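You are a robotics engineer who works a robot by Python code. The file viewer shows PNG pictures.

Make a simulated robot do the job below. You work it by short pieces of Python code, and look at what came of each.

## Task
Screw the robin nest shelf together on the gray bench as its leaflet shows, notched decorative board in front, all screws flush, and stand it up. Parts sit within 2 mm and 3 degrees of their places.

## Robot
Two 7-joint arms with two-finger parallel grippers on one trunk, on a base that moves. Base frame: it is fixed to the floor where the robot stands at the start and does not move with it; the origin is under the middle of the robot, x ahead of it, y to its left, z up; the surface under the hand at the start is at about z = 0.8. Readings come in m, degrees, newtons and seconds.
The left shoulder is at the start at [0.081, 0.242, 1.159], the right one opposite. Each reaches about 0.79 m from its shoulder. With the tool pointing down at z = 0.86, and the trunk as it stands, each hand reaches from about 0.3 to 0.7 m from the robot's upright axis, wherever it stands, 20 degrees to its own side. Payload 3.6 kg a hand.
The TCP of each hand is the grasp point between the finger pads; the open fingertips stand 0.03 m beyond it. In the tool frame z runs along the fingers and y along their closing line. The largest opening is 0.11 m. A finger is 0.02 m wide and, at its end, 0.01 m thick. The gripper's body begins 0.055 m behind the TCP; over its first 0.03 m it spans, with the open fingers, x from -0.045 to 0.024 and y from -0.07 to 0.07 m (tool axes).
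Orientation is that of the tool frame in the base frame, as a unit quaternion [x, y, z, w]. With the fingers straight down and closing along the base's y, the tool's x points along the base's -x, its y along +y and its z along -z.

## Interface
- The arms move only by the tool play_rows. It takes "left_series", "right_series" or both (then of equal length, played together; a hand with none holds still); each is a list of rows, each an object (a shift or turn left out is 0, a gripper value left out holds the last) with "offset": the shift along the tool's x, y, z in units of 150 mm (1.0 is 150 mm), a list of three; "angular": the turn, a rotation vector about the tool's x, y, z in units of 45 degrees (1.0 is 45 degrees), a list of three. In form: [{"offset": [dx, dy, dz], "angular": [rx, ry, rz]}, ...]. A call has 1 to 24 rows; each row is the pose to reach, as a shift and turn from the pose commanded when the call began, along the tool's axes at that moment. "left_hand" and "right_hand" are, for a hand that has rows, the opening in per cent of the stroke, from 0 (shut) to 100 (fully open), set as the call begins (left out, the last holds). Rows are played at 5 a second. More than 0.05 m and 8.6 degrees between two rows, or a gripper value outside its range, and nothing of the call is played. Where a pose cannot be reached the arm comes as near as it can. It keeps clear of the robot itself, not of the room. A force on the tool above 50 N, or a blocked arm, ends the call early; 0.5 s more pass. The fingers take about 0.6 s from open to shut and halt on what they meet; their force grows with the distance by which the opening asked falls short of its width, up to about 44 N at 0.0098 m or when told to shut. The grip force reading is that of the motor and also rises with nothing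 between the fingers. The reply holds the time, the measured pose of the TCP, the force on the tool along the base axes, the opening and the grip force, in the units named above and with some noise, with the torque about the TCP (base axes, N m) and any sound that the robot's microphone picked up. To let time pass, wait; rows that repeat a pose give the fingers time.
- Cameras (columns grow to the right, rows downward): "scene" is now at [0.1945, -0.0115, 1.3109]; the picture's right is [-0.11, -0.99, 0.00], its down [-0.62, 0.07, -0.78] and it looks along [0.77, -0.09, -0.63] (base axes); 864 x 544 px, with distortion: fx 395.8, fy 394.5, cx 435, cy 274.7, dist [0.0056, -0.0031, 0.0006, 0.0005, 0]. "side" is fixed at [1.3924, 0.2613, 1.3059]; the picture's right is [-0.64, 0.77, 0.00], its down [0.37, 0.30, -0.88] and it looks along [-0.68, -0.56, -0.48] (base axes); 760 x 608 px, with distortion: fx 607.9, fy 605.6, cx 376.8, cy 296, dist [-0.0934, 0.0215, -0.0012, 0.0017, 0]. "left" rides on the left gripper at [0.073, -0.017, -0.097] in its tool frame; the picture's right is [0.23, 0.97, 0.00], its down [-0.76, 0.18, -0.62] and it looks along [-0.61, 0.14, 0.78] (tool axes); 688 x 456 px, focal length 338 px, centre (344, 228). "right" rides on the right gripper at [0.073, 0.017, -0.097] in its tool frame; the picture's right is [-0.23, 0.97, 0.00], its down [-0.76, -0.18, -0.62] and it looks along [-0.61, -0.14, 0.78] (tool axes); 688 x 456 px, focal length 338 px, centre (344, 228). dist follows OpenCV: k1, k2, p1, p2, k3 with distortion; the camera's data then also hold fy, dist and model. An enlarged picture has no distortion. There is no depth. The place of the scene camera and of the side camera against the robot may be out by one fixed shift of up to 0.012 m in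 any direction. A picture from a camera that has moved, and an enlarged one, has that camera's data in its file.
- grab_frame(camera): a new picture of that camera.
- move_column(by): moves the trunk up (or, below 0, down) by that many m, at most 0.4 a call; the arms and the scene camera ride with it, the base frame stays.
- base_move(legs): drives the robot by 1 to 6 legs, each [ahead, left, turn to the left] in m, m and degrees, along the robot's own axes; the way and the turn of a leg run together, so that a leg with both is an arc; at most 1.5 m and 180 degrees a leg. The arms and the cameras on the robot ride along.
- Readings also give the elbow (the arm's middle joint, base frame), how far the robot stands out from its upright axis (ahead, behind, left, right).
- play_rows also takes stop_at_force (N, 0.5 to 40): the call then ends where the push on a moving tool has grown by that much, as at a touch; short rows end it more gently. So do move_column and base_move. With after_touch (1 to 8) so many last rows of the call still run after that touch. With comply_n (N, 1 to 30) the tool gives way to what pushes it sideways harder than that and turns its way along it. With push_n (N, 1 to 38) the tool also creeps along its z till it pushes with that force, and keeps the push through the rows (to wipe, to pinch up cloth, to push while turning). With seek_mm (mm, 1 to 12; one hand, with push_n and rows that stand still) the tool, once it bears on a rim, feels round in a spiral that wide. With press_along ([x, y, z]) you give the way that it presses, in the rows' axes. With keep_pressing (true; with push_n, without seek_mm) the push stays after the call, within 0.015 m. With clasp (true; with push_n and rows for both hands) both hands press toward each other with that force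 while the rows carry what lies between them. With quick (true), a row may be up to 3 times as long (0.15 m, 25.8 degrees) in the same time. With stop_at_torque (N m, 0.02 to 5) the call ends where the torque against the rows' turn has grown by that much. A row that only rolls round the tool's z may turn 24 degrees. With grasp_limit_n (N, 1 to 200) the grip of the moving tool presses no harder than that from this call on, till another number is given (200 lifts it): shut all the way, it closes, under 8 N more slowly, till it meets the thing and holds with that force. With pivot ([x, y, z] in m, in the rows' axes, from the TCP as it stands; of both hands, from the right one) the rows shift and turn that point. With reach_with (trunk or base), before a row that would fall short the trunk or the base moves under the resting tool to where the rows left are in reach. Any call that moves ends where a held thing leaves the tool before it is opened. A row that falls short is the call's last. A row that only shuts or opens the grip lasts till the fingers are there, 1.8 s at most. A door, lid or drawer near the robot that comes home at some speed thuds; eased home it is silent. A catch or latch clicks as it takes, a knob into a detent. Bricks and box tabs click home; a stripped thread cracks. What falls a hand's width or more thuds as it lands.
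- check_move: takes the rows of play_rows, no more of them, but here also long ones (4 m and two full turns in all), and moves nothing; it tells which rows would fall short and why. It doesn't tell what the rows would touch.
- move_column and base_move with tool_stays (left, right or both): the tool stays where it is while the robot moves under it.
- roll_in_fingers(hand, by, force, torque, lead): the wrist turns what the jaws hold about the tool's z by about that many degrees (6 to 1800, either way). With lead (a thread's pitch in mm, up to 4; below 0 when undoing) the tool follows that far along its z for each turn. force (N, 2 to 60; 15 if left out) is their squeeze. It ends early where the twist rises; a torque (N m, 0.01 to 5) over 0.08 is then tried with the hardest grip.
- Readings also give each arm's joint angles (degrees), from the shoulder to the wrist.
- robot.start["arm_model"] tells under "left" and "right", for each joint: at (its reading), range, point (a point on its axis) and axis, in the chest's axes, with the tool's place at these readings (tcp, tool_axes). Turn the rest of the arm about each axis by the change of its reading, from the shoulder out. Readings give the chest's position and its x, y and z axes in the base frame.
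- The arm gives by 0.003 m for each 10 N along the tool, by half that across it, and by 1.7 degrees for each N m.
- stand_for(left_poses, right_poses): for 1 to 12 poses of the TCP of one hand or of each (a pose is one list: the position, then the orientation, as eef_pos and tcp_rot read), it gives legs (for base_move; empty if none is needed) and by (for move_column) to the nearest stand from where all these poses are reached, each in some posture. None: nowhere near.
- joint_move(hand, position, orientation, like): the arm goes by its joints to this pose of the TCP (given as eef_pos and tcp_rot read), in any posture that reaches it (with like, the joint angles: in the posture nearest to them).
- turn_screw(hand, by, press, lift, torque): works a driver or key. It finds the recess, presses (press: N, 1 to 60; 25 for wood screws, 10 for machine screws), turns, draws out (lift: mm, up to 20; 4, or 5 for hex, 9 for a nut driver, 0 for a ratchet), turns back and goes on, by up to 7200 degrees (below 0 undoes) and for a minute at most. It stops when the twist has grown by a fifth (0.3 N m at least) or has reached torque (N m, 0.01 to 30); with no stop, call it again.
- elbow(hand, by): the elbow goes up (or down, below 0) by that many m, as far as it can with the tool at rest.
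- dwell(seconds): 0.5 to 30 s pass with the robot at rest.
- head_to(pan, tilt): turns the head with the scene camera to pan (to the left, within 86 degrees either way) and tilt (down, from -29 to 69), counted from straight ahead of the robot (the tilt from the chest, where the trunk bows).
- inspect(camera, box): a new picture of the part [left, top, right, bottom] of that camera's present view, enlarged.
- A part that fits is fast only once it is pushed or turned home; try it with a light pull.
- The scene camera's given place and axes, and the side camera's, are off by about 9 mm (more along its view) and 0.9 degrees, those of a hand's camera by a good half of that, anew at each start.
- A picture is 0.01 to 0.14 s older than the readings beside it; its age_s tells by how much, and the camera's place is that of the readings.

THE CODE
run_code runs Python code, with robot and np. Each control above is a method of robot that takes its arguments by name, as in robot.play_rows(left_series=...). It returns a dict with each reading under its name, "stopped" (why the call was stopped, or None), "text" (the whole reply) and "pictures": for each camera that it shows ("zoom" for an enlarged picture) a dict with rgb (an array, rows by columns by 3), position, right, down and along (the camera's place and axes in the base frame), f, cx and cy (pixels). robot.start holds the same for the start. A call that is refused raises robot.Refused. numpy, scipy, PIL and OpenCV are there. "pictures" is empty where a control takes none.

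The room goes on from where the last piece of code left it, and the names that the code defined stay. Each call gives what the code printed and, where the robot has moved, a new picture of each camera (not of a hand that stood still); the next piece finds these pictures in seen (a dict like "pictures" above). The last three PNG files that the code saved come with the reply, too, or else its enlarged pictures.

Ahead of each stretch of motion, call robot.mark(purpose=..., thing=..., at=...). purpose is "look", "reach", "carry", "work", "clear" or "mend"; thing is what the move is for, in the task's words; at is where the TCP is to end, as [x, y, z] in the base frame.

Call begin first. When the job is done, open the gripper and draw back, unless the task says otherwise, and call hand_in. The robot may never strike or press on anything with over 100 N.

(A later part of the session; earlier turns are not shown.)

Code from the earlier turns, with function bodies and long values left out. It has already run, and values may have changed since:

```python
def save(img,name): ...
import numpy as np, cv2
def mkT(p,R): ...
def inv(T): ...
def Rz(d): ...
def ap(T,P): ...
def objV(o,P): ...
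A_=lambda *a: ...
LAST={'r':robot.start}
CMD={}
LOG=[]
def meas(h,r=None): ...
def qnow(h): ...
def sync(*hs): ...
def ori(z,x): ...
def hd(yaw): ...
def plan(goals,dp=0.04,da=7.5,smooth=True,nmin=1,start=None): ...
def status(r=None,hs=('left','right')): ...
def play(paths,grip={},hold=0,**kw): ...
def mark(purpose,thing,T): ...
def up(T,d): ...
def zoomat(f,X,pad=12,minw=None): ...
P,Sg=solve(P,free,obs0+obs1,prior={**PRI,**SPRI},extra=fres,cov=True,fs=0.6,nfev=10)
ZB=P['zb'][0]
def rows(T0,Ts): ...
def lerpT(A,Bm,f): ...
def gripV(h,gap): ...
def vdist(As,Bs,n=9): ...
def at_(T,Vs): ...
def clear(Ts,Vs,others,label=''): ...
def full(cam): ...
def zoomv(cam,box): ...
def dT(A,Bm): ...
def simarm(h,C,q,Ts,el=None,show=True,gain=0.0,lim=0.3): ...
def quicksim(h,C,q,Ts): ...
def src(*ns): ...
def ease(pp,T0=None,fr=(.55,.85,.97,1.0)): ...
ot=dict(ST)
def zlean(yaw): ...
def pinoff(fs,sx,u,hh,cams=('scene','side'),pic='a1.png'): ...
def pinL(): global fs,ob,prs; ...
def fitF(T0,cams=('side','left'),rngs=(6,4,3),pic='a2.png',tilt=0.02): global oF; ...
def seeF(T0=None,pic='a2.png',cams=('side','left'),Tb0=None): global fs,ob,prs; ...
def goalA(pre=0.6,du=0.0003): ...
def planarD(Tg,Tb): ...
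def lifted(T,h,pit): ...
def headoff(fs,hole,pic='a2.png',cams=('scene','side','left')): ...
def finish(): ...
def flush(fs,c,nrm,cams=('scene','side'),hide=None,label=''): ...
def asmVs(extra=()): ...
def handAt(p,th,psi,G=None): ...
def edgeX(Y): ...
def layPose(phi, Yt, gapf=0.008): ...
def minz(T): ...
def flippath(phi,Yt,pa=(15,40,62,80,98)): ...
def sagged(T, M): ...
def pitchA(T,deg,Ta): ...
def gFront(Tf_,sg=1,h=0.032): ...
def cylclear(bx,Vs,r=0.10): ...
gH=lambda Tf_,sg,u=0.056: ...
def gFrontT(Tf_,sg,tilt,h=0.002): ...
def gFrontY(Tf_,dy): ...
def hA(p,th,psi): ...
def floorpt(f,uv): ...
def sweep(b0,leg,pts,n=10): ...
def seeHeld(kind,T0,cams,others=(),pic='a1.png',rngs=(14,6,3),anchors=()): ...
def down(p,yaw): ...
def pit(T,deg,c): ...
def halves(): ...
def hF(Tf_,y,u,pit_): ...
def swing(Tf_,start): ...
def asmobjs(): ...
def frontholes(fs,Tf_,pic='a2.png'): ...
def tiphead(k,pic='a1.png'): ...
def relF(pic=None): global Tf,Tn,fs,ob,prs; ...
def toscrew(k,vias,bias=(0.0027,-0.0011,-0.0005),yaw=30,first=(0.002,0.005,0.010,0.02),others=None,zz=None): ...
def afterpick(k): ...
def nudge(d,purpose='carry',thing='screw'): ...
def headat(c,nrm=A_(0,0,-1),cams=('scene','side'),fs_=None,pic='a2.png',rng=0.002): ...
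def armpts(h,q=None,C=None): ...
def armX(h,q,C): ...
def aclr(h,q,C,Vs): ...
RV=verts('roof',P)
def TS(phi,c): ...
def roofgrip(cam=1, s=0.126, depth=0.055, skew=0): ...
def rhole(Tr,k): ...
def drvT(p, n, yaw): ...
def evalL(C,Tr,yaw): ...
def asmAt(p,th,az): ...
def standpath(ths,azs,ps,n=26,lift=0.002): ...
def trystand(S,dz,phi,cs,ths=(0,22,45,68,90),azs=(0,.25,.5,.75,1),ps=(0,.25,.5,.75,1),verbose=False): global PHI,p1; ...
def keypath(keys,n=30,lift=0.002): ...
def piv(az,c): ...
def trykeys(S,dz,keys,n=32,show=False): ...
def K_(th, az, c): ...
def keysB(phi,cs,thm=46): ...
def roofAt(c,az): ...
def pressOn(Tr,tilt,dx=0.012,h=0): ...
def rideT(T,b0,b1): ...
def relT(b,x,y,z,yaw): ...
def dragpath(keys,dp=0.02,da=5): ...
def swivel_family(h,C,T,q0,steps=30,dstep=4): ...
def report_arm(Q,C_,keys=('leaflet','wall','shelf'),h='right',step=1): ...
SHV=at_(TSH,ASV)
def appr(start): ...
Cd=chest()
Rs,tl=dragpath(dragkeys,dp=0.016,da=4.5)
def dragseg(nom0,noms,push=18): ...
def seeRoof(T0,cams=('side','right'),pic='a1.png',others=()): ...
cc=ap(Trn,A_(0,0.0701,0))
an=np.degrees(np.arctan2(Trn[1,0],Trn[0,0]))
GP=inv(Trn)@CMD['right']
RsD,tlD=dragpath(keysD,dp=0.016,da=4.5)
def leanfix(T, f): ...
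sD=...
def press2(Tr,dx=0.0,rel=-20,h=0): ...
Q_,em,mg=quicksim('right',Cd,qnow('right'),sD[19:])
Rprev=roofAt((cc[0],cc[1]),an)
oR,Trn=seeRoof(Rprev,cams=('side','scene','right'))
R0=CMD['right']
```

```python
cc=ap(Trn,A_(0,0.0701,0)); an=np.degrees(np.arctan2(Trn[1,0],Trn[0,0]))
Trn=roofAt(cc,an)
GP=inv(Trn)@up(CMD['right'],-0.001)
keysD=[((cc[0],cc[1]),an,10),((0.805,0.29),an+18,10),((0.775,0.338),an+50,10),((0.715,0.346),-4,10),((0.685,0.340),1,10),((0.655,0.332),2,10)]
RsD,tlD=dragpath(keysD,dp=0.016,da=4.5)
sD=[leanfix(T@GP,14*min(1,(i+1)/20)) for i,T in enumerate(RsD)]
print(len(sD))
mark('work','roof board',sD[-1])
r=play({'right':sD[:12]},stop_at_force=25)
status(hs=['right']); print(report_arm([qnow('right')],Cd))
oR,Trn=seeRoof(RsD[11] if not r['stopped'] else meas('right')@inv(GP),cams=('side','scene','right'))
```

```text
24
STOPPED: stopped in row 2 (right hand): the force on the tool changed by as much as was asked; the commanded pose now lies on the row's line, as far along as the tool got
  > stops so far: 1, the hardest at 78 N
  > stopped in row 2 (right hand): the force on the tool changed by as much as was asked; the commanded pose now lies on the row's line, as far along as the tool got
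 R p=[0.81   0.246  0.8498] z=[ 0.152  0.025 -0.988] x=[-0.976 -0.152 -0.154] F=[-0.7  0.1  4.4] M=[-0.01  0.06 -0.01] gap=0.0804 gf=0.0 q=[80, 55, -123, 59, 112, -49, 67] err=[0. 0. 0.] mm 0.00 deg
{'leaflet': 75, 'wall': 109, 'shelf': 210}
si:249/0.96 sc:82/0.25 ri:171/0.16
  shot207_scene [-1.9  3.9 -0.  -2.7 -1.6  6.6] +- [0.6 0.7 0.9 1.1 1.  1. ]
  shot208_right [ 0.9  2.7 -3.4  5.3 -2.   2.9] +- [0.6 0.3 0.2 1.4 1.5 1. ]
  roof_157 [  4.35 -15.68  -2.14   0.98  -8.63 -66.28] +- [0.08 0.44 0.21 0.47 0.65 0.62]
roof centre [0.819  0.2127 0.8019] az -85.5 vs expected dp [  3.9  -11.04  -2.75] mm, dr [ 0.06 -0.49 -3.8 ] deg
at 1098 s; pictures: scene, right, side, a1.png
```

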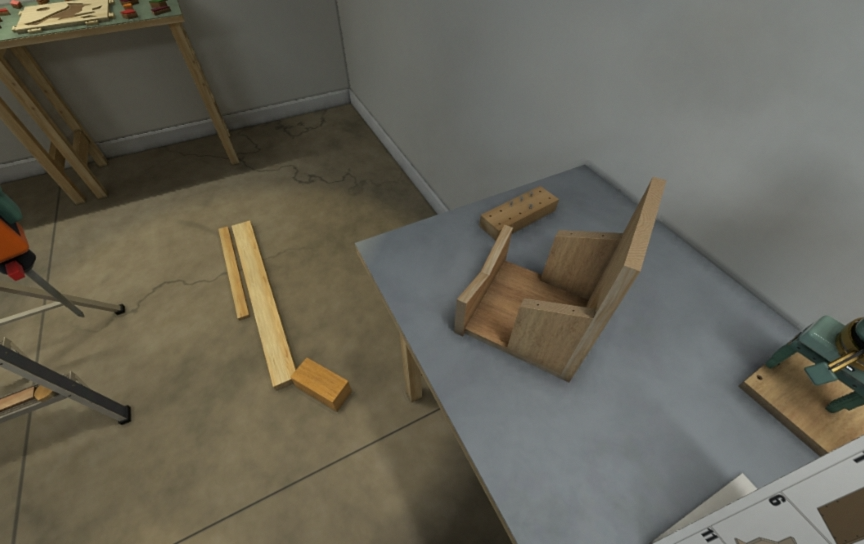

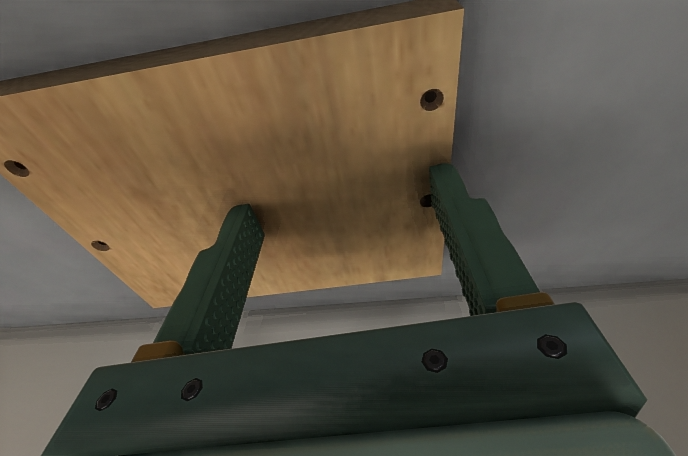

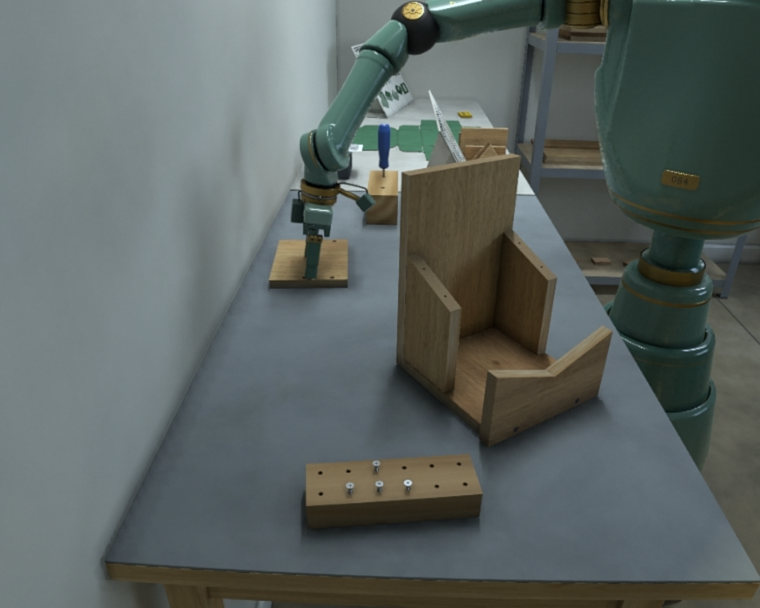

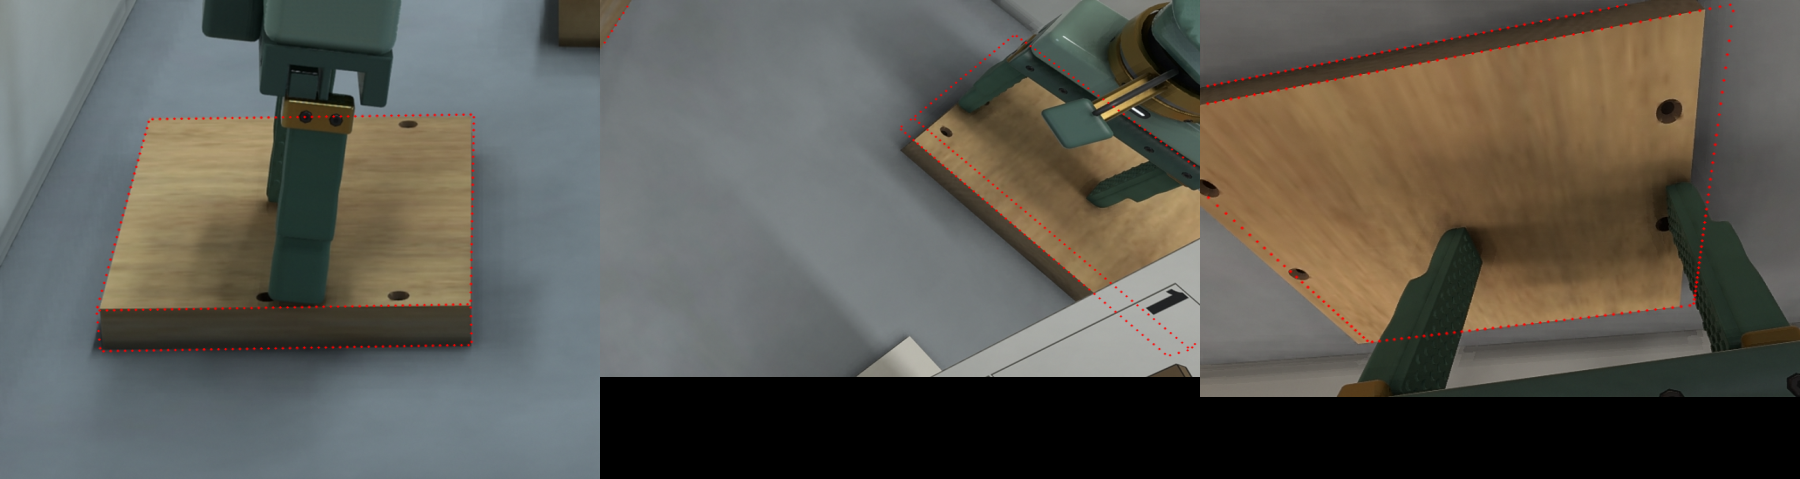

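```python
oR,Trn=seeRoof(roofAt((0.8198,0.204),-85.7),cams=('side','scene','right'),pic='a3.png')
print(Trn, inv(Trn)@meas('right'))
f=full('side'); v=zoomat(f,objV(oR,P),10); save(v['rgb'],'a1.png')
f=full('scene'); v=zoomv('scene',[700,310,864,430]); save(v['rgb'],'a2.png')
```

```text
si:246/0.12 sc:111/0.08 ri:246/0.07
  shot207_scene [ 0.5  0.   0.3 -0.4 -0.2  0.6] +- [0.8 0.8 0.9 1.  0.9 1. ]
  shot208_right [-0.2 -0.3 -1.3  0.4  1.3 -1.8] +- [0.4 0.2 0.2 1.2 1.  0.8]
  roof_158 [ 0.42  0.94 -0.13  0.55 -0.27  8.42] +- [0.06 0.32 0.15 0.39 0.62 0.44]
roof centre [0.8202 0.2049 0.7982] az -85.2 vs expected dp [ 0.47  0.36 -0.15] mm, dr [ 0.03 -0.02  0.48] deg
[[ 0.0834  0.9965 -0.0003  0.7504]
 [-0.9965  0.0834 -0.0006  0.1991]
 [-0.0005  0.0003  1.      0.7981]
 [ 0.      0.      0.      1.    ]] [[ 0.0699 -0.9975 -0.0118 -0.0417]
 [-0.9856 -0.0709  0.1532  0.0634]
 [-0.1537  0.0009 -0.9881  0.0516]
 [ 0.      0.      0.      1.    ]]
at 1098 s; pictures: a3.png, a1.png, a2.png
```

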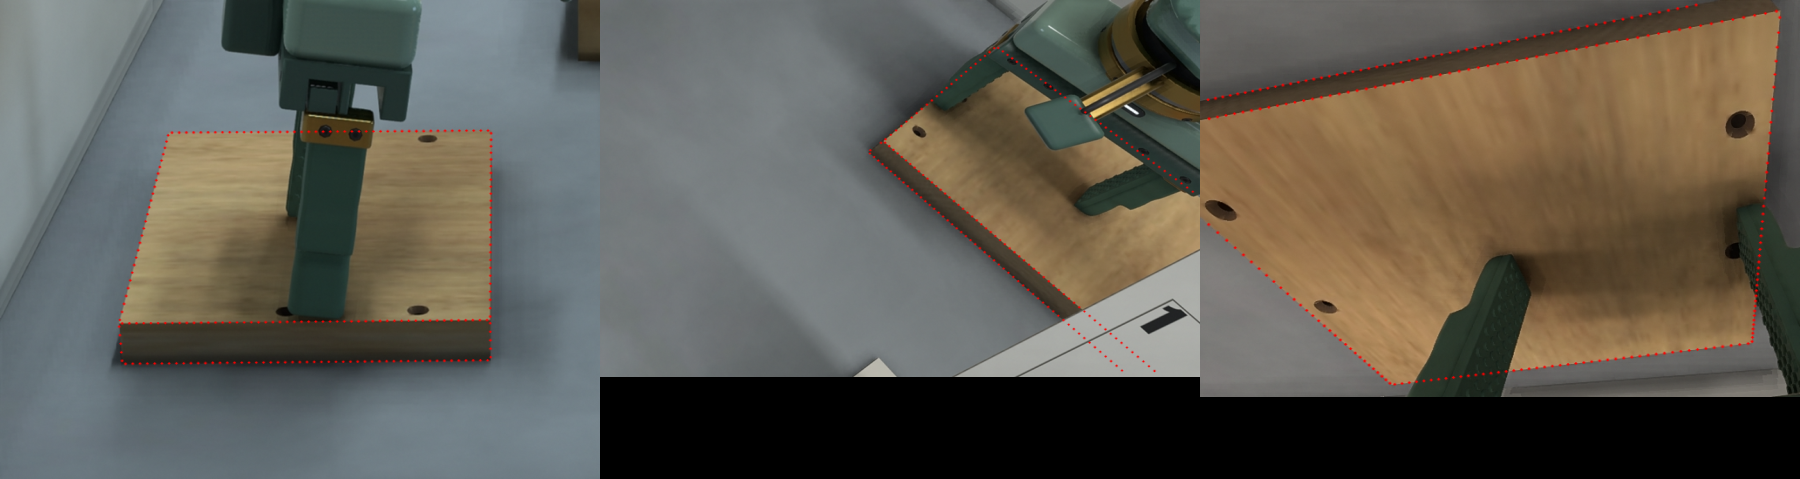

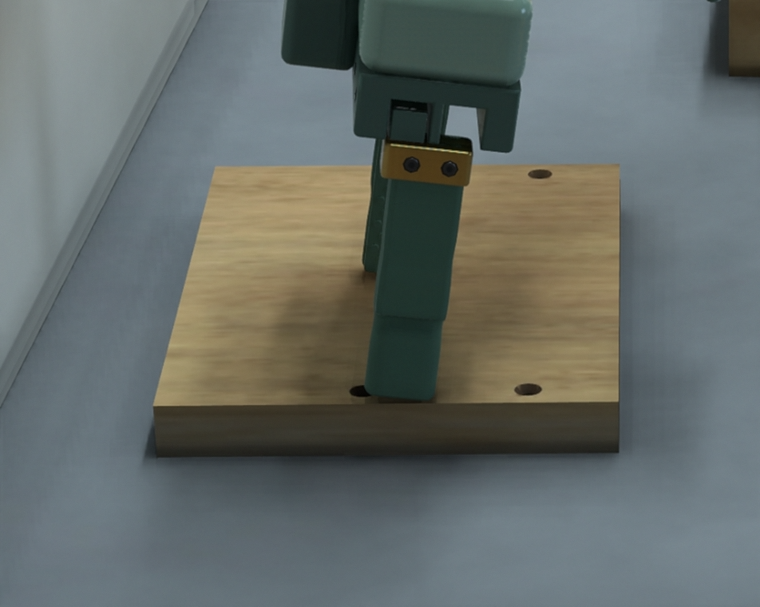

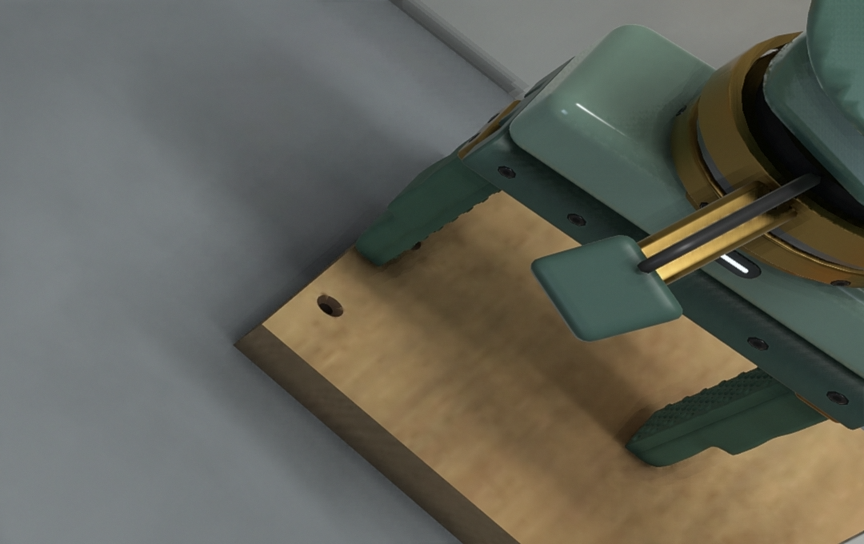

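```python
from scipy.spatial.transform import Rotation as Rot
for i,l in enumerate(LOG):
    F=l.get('right_wrist_force')
    if F is not None and (F[2]>9 and l['right_finger_gap']>0.03 and l['right_finger_force']<5):
        R=Rot.from_quat(l['right_tcp_rot']).as_matrix()
        print(i,round(l['time_s'],1),np.round(l['right_eef_pos'],3),'tilt %.0f'%np.degrees(np.arccos(-R[2,2])),'xaz %.0f'%np.degrees(np.arctan2(R[1,0],R[0,0])),'yz %.3f'%R[2,1],F,l['right_moment'],l['right_finger_gap'],np.round(l['right_joint angles']).astype(int).tolist(),l['stopped'])
for l in LOG[-6:]: print(l['time_s'],l['right_eef_pos'],l['right_wrist_force'],l['right_joint angles'],l['chest position'],l['robot x, y, heading'] if 'robot x, y, heading' in l else None)
```

```text
26 58.5 [ 0.685 -0.053  0.848] tilt 3 xaz 124 yz 0.000 [4.5, 1.1, 16.4] [-0.17, 0.36, 0.09] 0.1093 [100, 29, -114, 108, -123, 80, -109] None
27 60.4 [ 0.592 -0.073  0.847] tilt 0 xaz 127 yz 0.001 [5.4, 0.8, 15.7] [-0.33, 0.14, -0.01] 0.1092 [103, 45, -119, 122, -125, 79, -114] None
28 63.3 [ 0.461 -0.097  0.848] tilt 5 xaz 133 yz -0.001 [5.3, -0.2, 20.0] [-0.3, -0.06, 0.1] 0.1092 [109, 71, -129, 134, -128, 81, -136] None
29 66.8 [ 0.895 -0.247  0.847] tilt 39 xaz 132 yz -0.000 [-4.4, 2.7, 12.2] [-0.23, 0.24, -0.13] 0.1096 [90, 5, -110, 44, -133, 51, -129] None
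204 1093.3 [ 0.665 -0.518  0.848] tilt 10 xaz 131 yz 0.002 [-3.8, -3.5, 17.5] [-0.07, 0.19, -0.05] 0.0801 [84, 58, -132, 63, 112, -44, 71] None
206 1095.6 [ 0.671 -0.513  0.848] tilt 10 xaz 132 yz -0.002 [-1.4, -0.7, 11.3] [0.01, 0.06, -0.01] 0.0801 [81, 58, -126, 63, 109, -47, 71] None
1087.7 [0.4226, -0.7243, 0.8523] [-0.1, 0.3, -0.5] [72.8, 87.3, -134.0, 58.9, 143.8, -32.5, 14.2] [0.2056, 0.0096, 1.2873] [0.1792, 0.0097, 4.0]
1088.8 [0.4235, -0.7253, 0.8482] [1.1, 0.3, 0.5] [70.9, 86.0, -133.9, 57.7, 147.3, -31.8, 11.7] [0.2054, 0.0098, 1.2872] [0.1792, 0.0096, 4.0]
1093.3 [0.6646, -0.5175, 0.848] [-3.8, -3.5, 17.5] [84.5, 58.0, -132.1, 63.3, 111.5, -43.8, 70.7] [0.2039, 0.0096, 1.2863] [0.1792, 0.0097, 4.0]
1094.1 [0.6709, -0.5132, 0.8485] [0.6, -0.5, 2.5] [84.5, 57.4, -131.7, 63.1, 111.5, -44.2, 70.5] [0.205, 0.0095, 1.2868] [0.1793, 0.0097, 4.1]
1095.6 [0.6707, -0.5131, 0.8484] [-1.4, -0.7, 11.3] [81.2, 58.4, -125.5, 62.6, 108.7, -46.8, 71.4] [0.2046, 0.0088, 1.2869] [0.1792, 0.0097, 4.0]
1097.7 [0.6891, -0.4917, 0.8498] [-0.3, 0.6, 4.4] [79.9, 54.7, -122.8, 59.0, 111.9, -49.4, 66.7] [0.2044, 0.0098, 1.2873] [0.1792, 0.0097, 4.1]
at 1098 s; pictures: none, as the robot has not moved
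```

```python
cc=ap(Trn,A_(0,0.0701,0)); an=np.degrees(np.arctan2(Trn[1,0],Trn[0,0])); Trn=roofAt(cc,an)
def press3(Tr,rel,tilt,off=(0,0),h=0):
    az=np.degrees(np.arctan2(Tr[1,0],Tr[0,0]))+rel
    tip=ap(Tr,A_(off[0],0.0701+off[1],0.0172+h)); a=np.radians(tilt)
    z=-np.cos(a)*A_(0,0,1)-np.sin(a)*hd(az)
    return mkT(tip+A_(0,0,0.01*np.sin(abs(a)))-0.03*z,ori(z,hd(az)))
REL3=140-an
keysD=[((cc[0],cc[1]),an,15),((0.785,0.255),an+10,14),((0.745,0.305),an+36,9),((0.712,0.335),an+64,3),((0.682,0.340),-3,-2),((0.655,0.334),2,-3)]
RsD,tlD=dragpath(keysD,dp=0.014,da=4.5)
clear(RsD,[RV],{k_:ot[k_] for k_ in ('wall','leaflet','shelf')})
g=press3(Trn,REL3,15)
R0=CMD['right']
pa=ease(plan({'right':[up(R0,0.012),up(lerpT(R0,g,0.5),0.016),up(g,0.014),up(g,0.005)]},dp=0.02,da=8)['right'],fr=(0.7,1.0))
qa,out=simarm('right',Cd,qnow('right'),pa); print(len(pa),report_arm([o[0] for o in out],Cd))
sD=[press3(T,REL3,t_) for T,t_ in zip(RsD,tlD)]
qD,out=simarm('right',Cd,qa,sD); print(len(sD),[round(1e3*aclr('right',o[0],Cd,ot['leaflet'])) for o in out])
print([round(1e3*vdist(at_(T,gripV('right',0.09)),ot['leaflet'])) for T in sD])
sh=armpts('right')[0][1]; print([round(np.hypot(*(T[:2,3]-sh[:2])),3) for T in sD])
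```

```text
clear  23 {'wall': '50@0', 'leaflet': '56@22', 'shelf': '49@22'}
R err 0.000 end [77, 56, -117, 61, 102, -62, 127] min [77, 56, -122, 61, 102, -62, 72] max [82, 58, -117, 65, 109, -52, 127] elbow [0.63 0.07 1.22] wrist [0.78 0.24 1.04]
9 {'leaflet': 67, 'wall': 110, 'shelf': 210}
R err 0.000 end [72, 49, -103, 76, 103, -70, 59] min [72, 47, -116, 62, 94, -70, 57] max [77, 55, -102, 76, 106, -62, 128] elbow [0.62 0.1  1.19] wrist [0.66 0.34 1.04]
23 [59, 54, 49, 45, 41, 38, 35, 33, 32, 32, 32, 33, 34, 35, 36, 36, 37, 38, 38, 38, 36, 32, 26]
[98, 94, 90, 87, 84, 81, 79, 77, 76, 76, 76, 77, 79, 82, 85, 87, 82, 78, 75, 71, 68, 64, 58]
[np.float64(0.507), np.float64(0.504), np.float64(0.501), np.float64(0.498), np.float64(0.495), np.float64(0.492), np.float64(0.49), np.float64(0.488), np.float64(0.487), np.float64(0.485), np.float64(0.484), np.float64(0.483), np.float64(0.482), np.float64(0.481), np.float64(0.48), np.float64(0.479), np.float64(0.476), np.float64(0.472), np.float64(0.469), np.float64(0.464), np.float64(0.458), np.float64(0.448), np.float64(0.434)]
at 1098 s; pictures: none, as the robot has not moved
```

```python
mark('mend','roof board',g)
r=play({'right':pa})
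r=play({'right':[up(g,0.002),up(g,-0.002),up(g,-0.004)]},stop_at_force=4)
status(hs=['right'])
R0=CMD['right']; off=R0[2,3]-g[2,3]; print('touch at',off*1000,dT(R0,g))
pre=0.005
sD=[up(press3(T,REL3,t_),off-pre) for T,t_ in zip(RsD,tlD)]
mark('work','roof board',sD[-1])
r=play({'right':[up(g,off-pre*f) for f in (0.25,0.5,0.75,1.0)]})
status(hs=['right'])
r=play({'right':sD[:8]},stop_at_force=22)
status(hs=['right']); print(report_arm([qnow('right')],Cd))
oR,Trn=seeRoof(RsD[7] if not r['stopped'] else Trn,cams=('side','scene','right'))
```

```text
> stops so far: 1, the hardest at 78 N
STOPPED: stopped in row 3 (right hand): the force on the tool changed by as much as was asked; the commanded pose now lies on the row's line, as far along as the tool got
  > stops so far: 1, the hardest at 78 N
  > stopped in row 3 (right hand): the force on the tool changed by as much as was asked; the commanded pose now lies on the row's line, as far along as the tool got
 R p=[0.816  0.2083 0.8483] z=[ 0.196 -0.166 -0.966] x=[-0.742  0.62  -0.257] F=[-0.4 -0.3  0.8] M=[ 0.02 -0.06  0.03] gap=0.0803 gf=0.0 q=[80, 55, -123, 60, 104, -60, 126] err=[0. 0. 0.] mm 0.00 deg
touch at 1.2423761657291976 dp [ 1.7  -1.64  1.24] mm, dr [-0.    0.16  0.1 ] deg
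  > stops so far: 1, the hardest at 78 N
 R p=[0.8142 0.2102 0.849 ] z=[ 0.2   -0.17  -0.965] x=[-0.739  0.621 -0.262] F=[-0.6 -2.8 14.1] M=[ 0.01 -0.02  0.04] gap=0.0803 gf=0.0 q=[79, 55, -122, 60, 104, -60, 126] err=[-0.1  0.3  5.7] mm 0.22 deg
STOPPED: stopped in row 4 (right hand): the force on the tool changed by as much as was asked; the commanded pose now lies on the row's line, as far along as the tool got
  > stops so far: 1, the hardest at 78 N
  > stopped in row 4 (right hand): the force on the tool changed by as much as was asked; the commanded pose now lies on the row's line, as far along as the tool got
 R p=[0.7953 0.241  0.8495] z=[ 0.217 -0.152 -0.964] x=[-0.788  0.556 -0.265] F=[0.1 0.3 0.7] M=[0.02 0.04 0.02] gap=0.0803 gf=0.0 q=[80, 53, -122, 64, 100, -61, 128] err=[0. 0. 0.] mm 0.00 deg
{'leaflet': 53, 'wall': 136, 'shelf': 182}
si:236/0.07 sc:164/0.11 ri:219/0.62
  shot209_scene [0.5 1.  0.6 0.3 0.3 0.2] +- [0.5 0.6 0.8 0.9 0.8 0.8]
  shot210_right [ 3.2 -2.3 -3.7 -2.5 -5.5 -8.2] +- [0.3 0.3 0.3 1.5 1.  0.9]
  roof_159 [-6.04 10.55 -0.37  0.58 -0.36 28.88] +- [0.05 0.24 0.11 0.37 0.6  0.43]
roof centre [0.8142 0.2155 0.7979] az -83.6 vs expected dp [-5.84  8.54 -0.4 ] mm, dr [ 0.03 -0.02  1.65] deg
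at 1104 s; pictures: scene, right, side, a1.png
```

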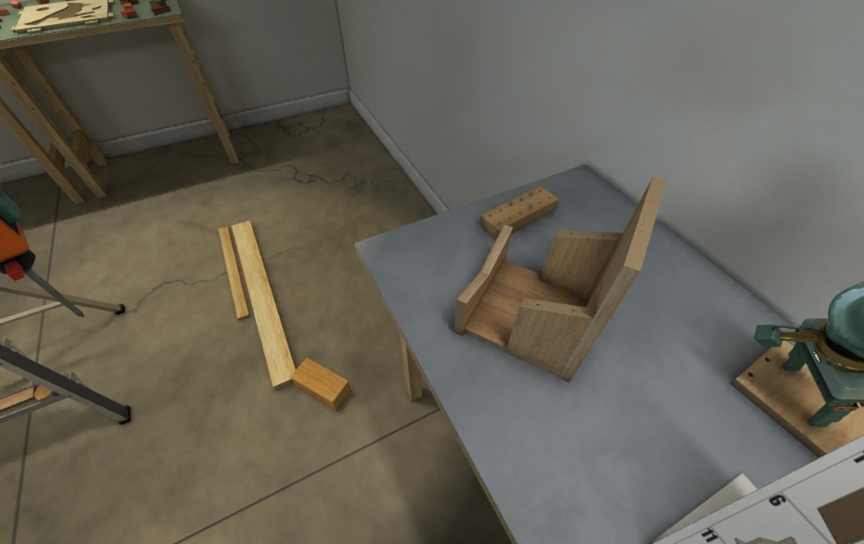

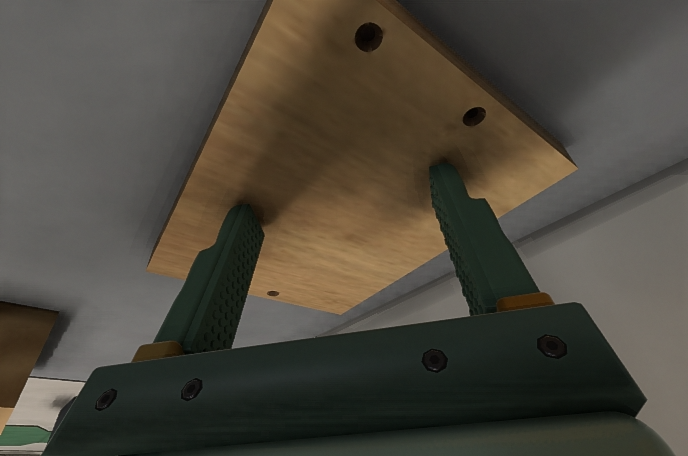

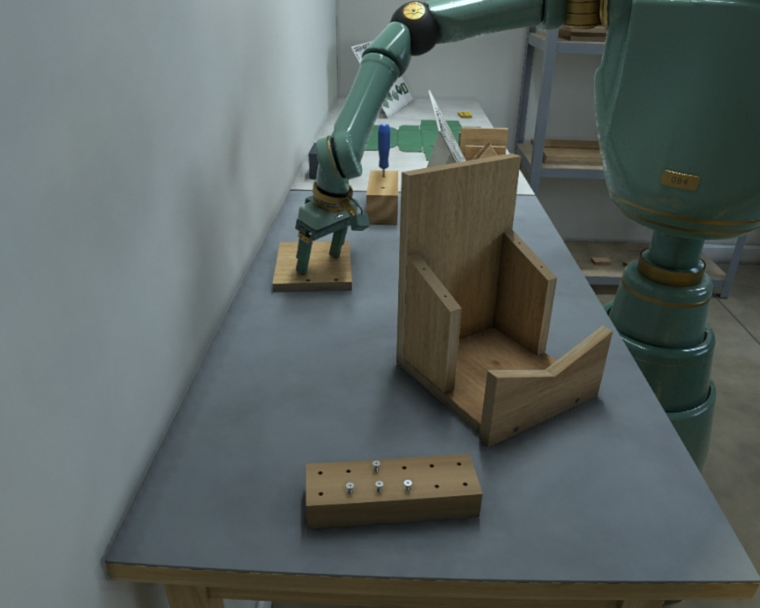

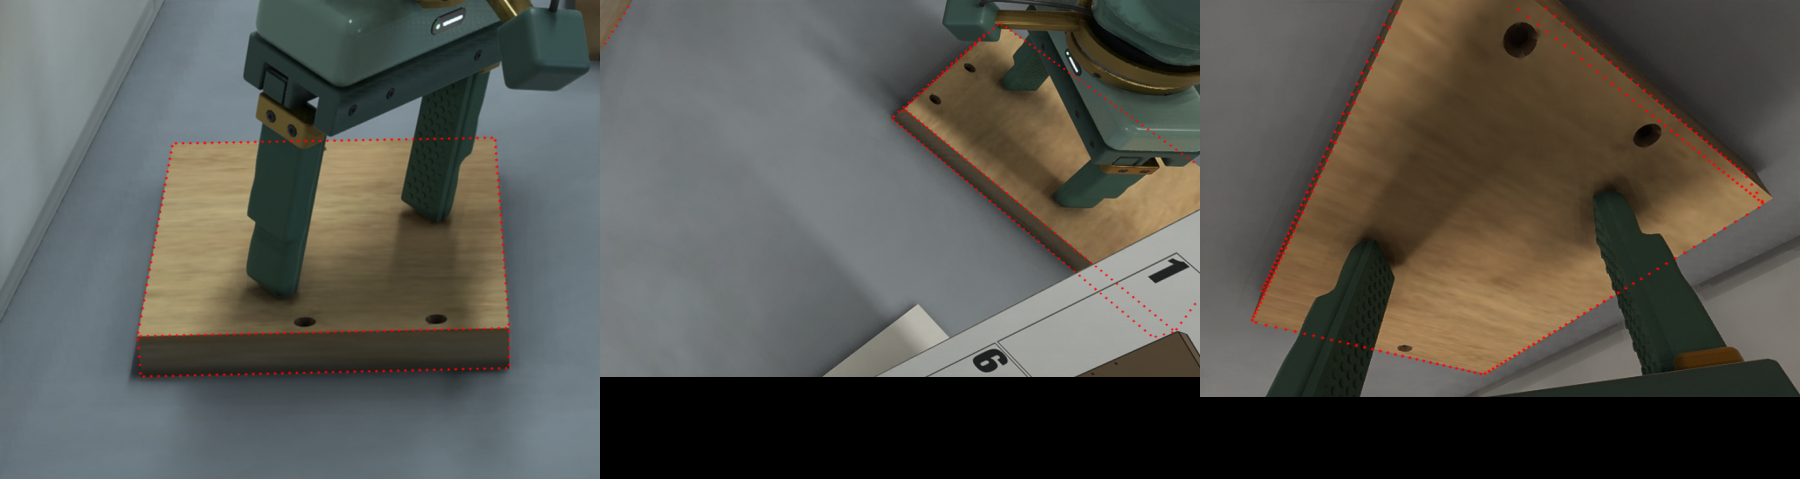

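```python
def pushsim(c_,az,Pc,nin,betas,ds,cr):
    # sticking point contact, ellipsoid limit surface; Pc, nin in roof frame about its centre; beta: pusher direction from the normal (deg, ccw +)
    p=np.array(c_[:2],float); th=np.radians(az); out=[]
    for b in betas:
        v=Rz(b)[:2,:2]@nin
        M=np.eye(2)+np.outer([-Pc[1],Pc[0]],[-Pc[1],Pc[0]])/cr**2
        f=np.linalg.solve(M,v*ds); w=(Pc[0]*f[1]-Pc[1]*f[0])/cr**2
        p=p+Rz(np.degrees(th+w/2))[:2,:2]@f; th+=w
        al=np.degrees(np.arctan2(nin[0]*f[1]-nin[1]*f[0],nin@f))
        out.append((p.copy(),np.degrees(th),al))
    return out
cc=ap(Trn,A_(0,0.0701,0)); an=np.degrees(np.arctan2(Trn[1,0],Trn[0,0]))
for cr in (0.116,0.09,0.062):
  for beta in (-10,-25):
    o1=pushsim(cc,an,A_(0.0927,0.056),A_(-1,0),[beta]*20,0.01,cr)
    print(cr,beta,[(p.round(3).tolist(),round(a),round(al)) for p,a,al in o1[4::5]],'wall',round(1e3*min(vdist(at_(roofAt(p,a),[RV]),ot['wall']) for p,a,_ in o1)))
for cr in (0.116,0.062):
  for beta in (-20,-40):
    o2=pushsim((0.77,0.37),-45,A_(-0.079,0.0701),A_(0,-1),[beta]*16,0.01,cr)
    print('push2',cr,beta,[(p.round(3).tolist(),round(a),round(al)) for p,a,al in o2[3::4]])
```

```text
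0.116 -10 [([0.802, 0.255], -75, 6), ([0.785, 0.293], -67, 6), ([0.762, 0.328], -59, 6), ([0.735, 0.359], -51, 6)] wall 46
0.116 -25 [([0.812, 0.251], -73, -7), ([0.803, 0.285], -63, -7), ([0.788, 0.318], -53, -7), ([0.768, 0.347], -43, -7)] wall 33
0.09 -10 [([0.799, 0.252], -73, 11), ([0.777, 0.286], -63, 11), ([0.749, 0.314], -53, 11), ([0.717, 0.338], -42, 11)] wall 47
0.09 -25 [([0.807, 0.247], -71, 0), ([0.793, 0.277], -58, 0), ([0.773, 0.302], -45, 0), ([0.747, 0.322], -32, 0)] wall 36
0.062 -10 [([0.794, 0.248], -70, 19), ([0.767, 0.275], -57, 19), ([0.734, 0.296], -44, 19), ([0.698, 0.308], -31, 19)] wall 47
0.062 -25 [([0.801, 0.242], -67, 11), ([0.782, 0.264], -50, 11), ([0.756, 0.279], -34, 11), ([0.728, 0.287], -17, 11)] wall 39
push2 0.116 -20 [([0.752, 0.353], -36, -6), ([0.737, 0.333], -27, -6), ([0.725, 0.31], -18, -6), ([0.717, 0.287], -8, -6)]
push2 0.116 -40 [([0.749, 0.366], -35, -39), ([0.728, 0.358], -25, -39), ([0.709, 0.347], -16, -39), ([0.693, 0.332], -6, -39)]
push2 0.062 -20 [([0.763, 0.354], -30, 15), ([0.761, 0.336], -15, 15), ([0.764, 0.319], 0, 15), ([0.771, 0.303], 15, 15)]
push2 0.062 -40 [([0.76, 0.367], -29, -35), ([0.752, 0.361], -13, -35), ([0.745, 0.353], 3, -35), ([0.741, 0.344], 20, -35)]
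at 1104 s; pictures: none, as the robot has not moved
```

```python
def pusher(p,az,Pc,nin,gapb=0.0,tilt=15,taz=10,yawoff=-90,h=0.0085):
    R=Rz(az)[:2,:2]; c=np.array(p)+R@(np.array(Pc)-(0.0105+gapb)*np.array(nin))
    a=np.radians(tilt); z=-np.cos(a)*A_(0,0,1)+np.sin(a)*hd(taz)
    return mkT(A_(c[0],c[1],ZB+h)-0.03*z,ori(z,hd(az+yawoff)))
Pc1=A_(0.0927,0.053); n1=A_(-1,0)
g=pusher(cc[:2],an,Pc1,n1,gapb=0.012)
sync('right'); R0=CMD['right']
pa=ease(plan({'right':[up(R0,0.02),up(lerpT(R0,g,0.6),0.035),up(g,0.026),g]},dp=0.03,da=8)['right'],fr=(0.7,1.0))
qa,out=simarm('right',Cd,qnow('right'),pa); print(len(pa),report_arm([o[0] for o in out],Cd))
clear(pa,gripV('right',0.0),{'roof':at_(Trn,[RV]),'wall':ot['wall'],'bench':ot['bench'],'leaf':ot['leaflet']})
o1=pushsim(cc,an,Pc1,n1,[-14]*20,0.01,0.10)
pb=[pusher(cc[:2],an,Pc1,n1,gapb=0.003)]+[pusher(p,a,Pc1,n1) for p,a,_ in o1]
qb,out=simarm('right',Cd,qa,pb); print(report_arm([o[0] for o in out],Cd))
clear(pb,gripV('right',0.0),{'wall':ot['wall'],'bench':ot['bench'],'leaf':ot['leaflet']})
print(robot.check_move(right_series=rows(CMD['right'],pa[1::2]+pb[::2]))['text'])
```

```text
R err 0.000 end [64, 68, -108, 53, 111, -40, 47] min [64, 56, -121, 53, 94, -64, 47] max [83, 72, -108, 70, 111, -40, 128] elbow [ 0.63 -0.    1.21] wrist [0.82 0.1  1.02]
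9 {'leaflet': 59, 'wall': 68, 'shelf': 185}
clear  9 {'roof': '11@7', 'wall': '38@8', 'bench': '6@8', 'leaf': '90@1'}
R err 0.000 end [69, 42, -103, 37, 104, -54, 26] min [65, 42, -108, 37, 104, -54, 26] max [69, 67, -103, 53, 110, -40, 48] elbow [0.61 0.13 1.17] wrist [0.79 0.3  1.02]
{'leaflet': 55, 'wall': 65, 'shelf': 160}
clear  21 {'wall': '33@6', 'bench': '5@20', 'leaf': '108@20'}
every row is in reach
at 1104 s; pictures: scene, side
```

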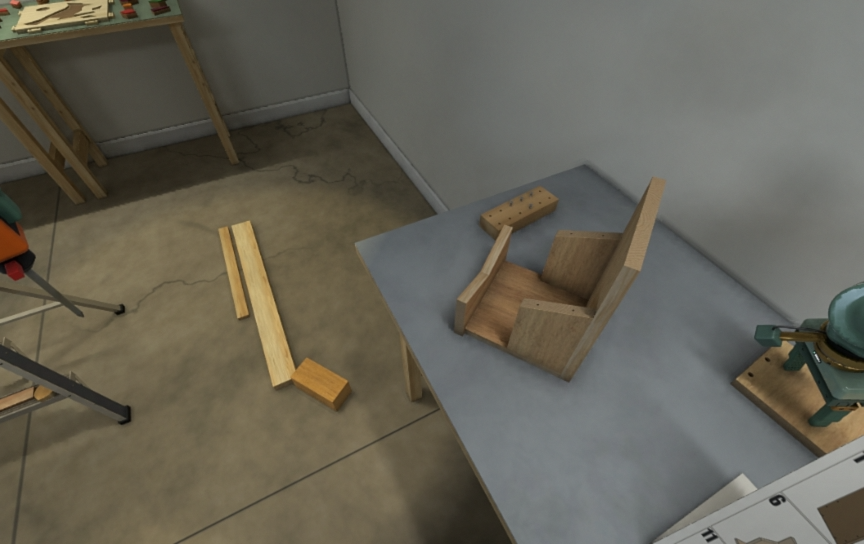

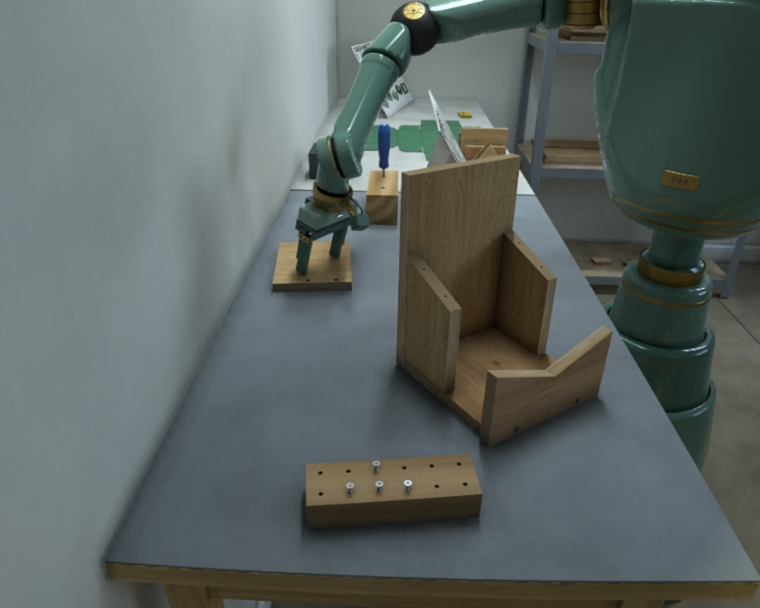

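```python
mark('mend','roof board',g)
pa=plan({'right':[up(R0,0.02),up(lerpT(R0,g,0.6),0.035),up(g,0.024)]},dp=0.03,da=8)['right']
r=play({'right':ease(pa,fr=(0.7,1.0))},grip={'right':0})
mark('work','roof board',pb[7])
r=play({'right':[up(g,0.012),g]+pb[:8]},stop_at_force=6)
status(hs=['right']); print(report_arm([qnow('right')],Cd))
oR,Trn=seeRoof(roofAt(*o1[6][:2]) if not r['stopped'] else Trn,cams=('side','scene'))
```

```text
> stops so far: 1, the hardest at 78 N
  > stops so far: 1, the hardest at 78 N
 R p=[0.8749 0.1861 0.8328] z=[ 0.249  0.047 -0.967] x=[-0.904 -0.347 -0.25 ] F=[-0.3 -0.9  0.5] M=[ 0.02 -0.03 -0.01] gap=0.0001 gf=33.6 q=[68, 56, -111, 44, 114, -44, 37] err=[ 0.9 -1.8 -3. ] mm 0.34 deg
{'leaflet': 83, 'wall': 65, 'shelf': 278}
si:311/0.07 sc:259/0.11
  shot211_scene [-0.2  0.1 -1.5 -1.  -0.1  0.6] +- [0.4 0.6 0.6 0.8 0.7 0.7]
  roof_160 [-1.29 -3.66 -0.58  0.43  0.18  1.74] +- [0.04 0.21 0.11 0.38 0.54 0.42]
roof centre [0.7949 0.2641 0.7977] az -69.6 vs expected dp [-1.25 -3.77 -0.58] mm, dr [0.02 0.01 0.1 ] deg
at 1111 s; pictures: scene, right, side, a1.png
```

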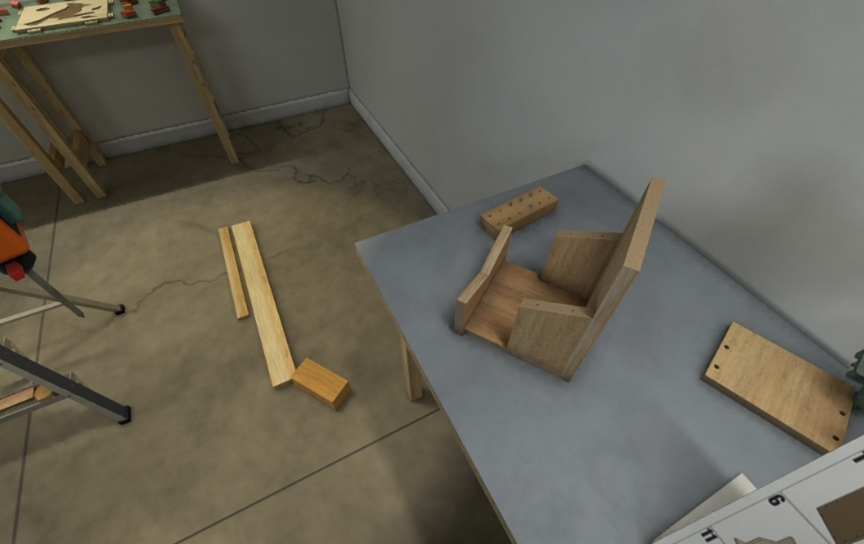

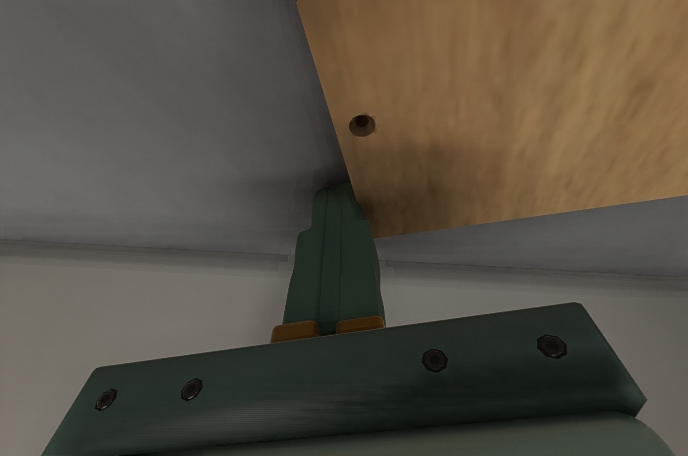

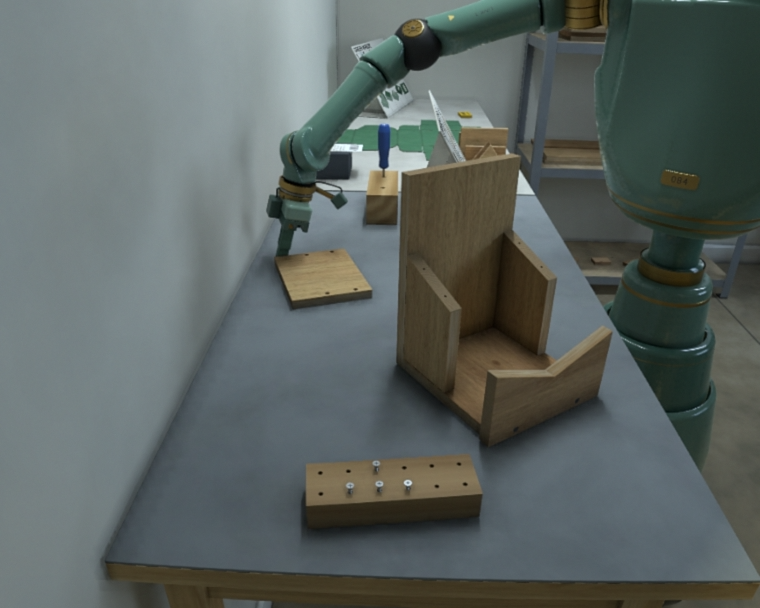

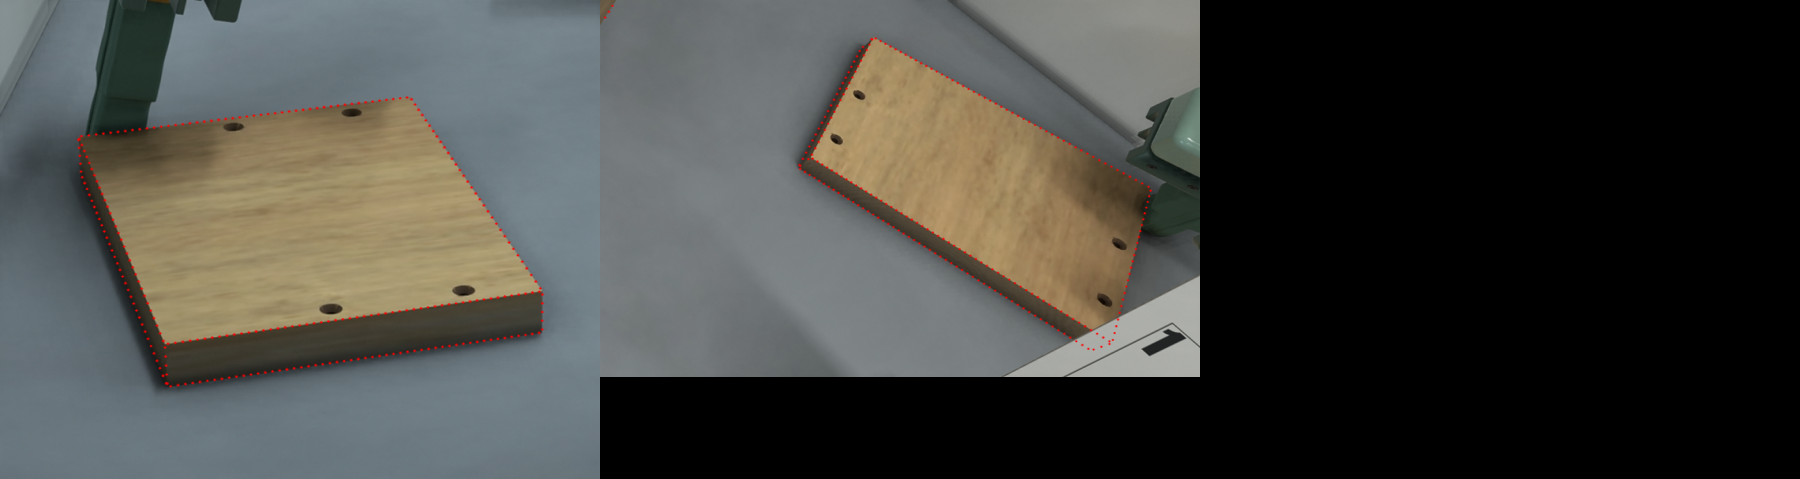

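```python
def roofstate(T): return ap(T,A_(0,0.0701,0))[:2],np.degrees(np.arctan2(T[1,0],T[0,0]))
cc,an=roofstate(Trn)
tipw=ap(meas('right'),A_(0,0,0.03)); rel=Rz(-an)[:2,:2]@(tipw[:2]-cc); print('finger in roof frame',rel*1000)
Pc1=A_(0.0927,rel[1])
for b in (-25,-33):
    o1=pushsim(cc,an,Pc1,n1,[b]*30,0.01,0.098)
    print(b,[(p.round(3).tolist(),round(a),round(al)) for p,a,al in o1[4::5]])
    for k_ in ('wall','shelf','leaflet'): print('  ',k_,[round(1e3*vdist(at_(roofAt(p,a),[RV]),ot[k_])) for p,a,_ in o1[1::3]])
o1=pushsim(cc,an,Pc1,n1,[-31]*26,0.01,0.098)
pb=[pusher(p,a,Pc1,n1,tilt=15+10*min(1,(i+1)/12),taz=10+15*min(1,(i+1)/20),h=0.0105+0.0015*min(1,(i+1)/12)) for i,(p,a,_) in enumerate(o1)]
qb,out=simarm('right',Cd,qnow('right'),pb); print(report_arm([o[0] for o in out],Cd),[round(1e3*aclr('right',o[0],Cd,ot['leaflet'])) for o in out[::2]])
clear(pb,gripV('right',0.0),{'wall':ot['wall'],'bench':ot['bench'],'leaf':ot['leaflet'],'shelf':SHV})
print(dT(pb[0],CMD['right']))
```

```text
finger in roof frame [102.2177  55.3618]
-25 [([0.781, 0.295], -58, -3), ([0.762, 0.322], -46, -3), ([0.737, 0.345], -34, -3), ([0.708, 0.362], -21, -3), ([0.676, 0.373], -9, -3), ([0.642, 0.376], 3, -3)]
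   wall [47, 50, 56, 67, 81, 98, 119, 143, 169, 197]
   shelf [179, 166, 145, 118, 91, 68, 49, 32, 19, 10]
   leaflet [99, 100, 101, 101, 102, 102, 102, 102, 101, 101]
-33 [([0.787, 0.293], -57, -12), ([0.773, 0.319], -44, -12), ([0.753, 0.342], -30, -12), ([0.729, 0.359], -17, -12), ([0.701, 0.371], -4, -12), ([0.672, 0.376], 9, -12)]
   wall [45, 44, 47, 54, 66, 81, 100, 123, 148, 162]
   shelf [181, 172, 152, 126, 101, 80, 63, 49, 38, 31]
   leaflet [101, 104, 106, 107, 107, 107, 105, 102, 99, 91]
R err 0.000 end [72, 34, -109, 45, 84, -45, 9] min [69, 34, -111, 39, 84, -45, 9] max [72, 56, -108, 45, 112, -38, 35] elbow [0.59 0.17 1.17] wrist [0.71 0.38 1.01]
{'leaflet': 39, 'wall': 65, 'shelf': 72} [84, 79, 74, 70, 66, 63, 58, 53, 48, 45, 42, 40, 39]
clear  26 {'wall': '28@5', 'bench': '6@18', 'leaf': '114@11', 'shelf': '72@25'}
dp [2.72 7.18 2.01] mm, dr [-0.38 -0.92  2.7 ] deg
at 1111 s; pictures: none, as the robot has not moved
```

```python
mark('work','roof board',pb[-1])
r=play({'right':pb[:14]},stop_at_force=8)
status(hs=['right']); print(report_arm([qnow('right')],Cd))
oR,Trn=seeRoof(roofAt(*o1[13][:2]),cams=('side','scene'))
cc,an=roofstate(Trn)
tipw=ap(meas('right'),A_(0,0,0.03)); rel=Rz(-an)[:2,:2]@(tipw[:2]-cc); print('finger in roof frame',rel*1000,tipw[2]-ZB)
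```

```text
> stops so far: 1, the hardest at 78 N
 R p=[0.858  0.3209 0.8371] z=[ 0.396  0.15  -0.906] x=[-0.45  -0.829 -0.334] F=[-0.3 -0.4  0.9] M=[-0.05 -0.05  0.02] gap=0.0001 gf=33.9 q=[72, 43, -115, 41, 97, -37, 20] err=[-0.4 -1.9 -0.4] mm 0.30 deg
{'leaflet': 57, 'wall': 108, 'shelf': 171}
si:461/0.42 sc:200/0.15
  shot212_scene [-2.8  2.7 -3.  -4.3  3.1  1.9] +- [0.5 0.8 0.8 1.  0.8 1. ]
  roof_161 [ -8.52 -12.04   0.1    0.58   1.67  -1.53] +- [0.08 0.45 0.24 0.54 0.51 0.96]
roof centre [0.7451 0.3264 0.7984] az -33.8 vs expected dp [ -8.62 -11.98   0.13] mm, dr [ 0.03  0.1  -0.09] deg
finger in roof frame [104.2597  68.4955] 0.011630245441100917
at 1117 s; pictures: scene, right, side, a1.png
```

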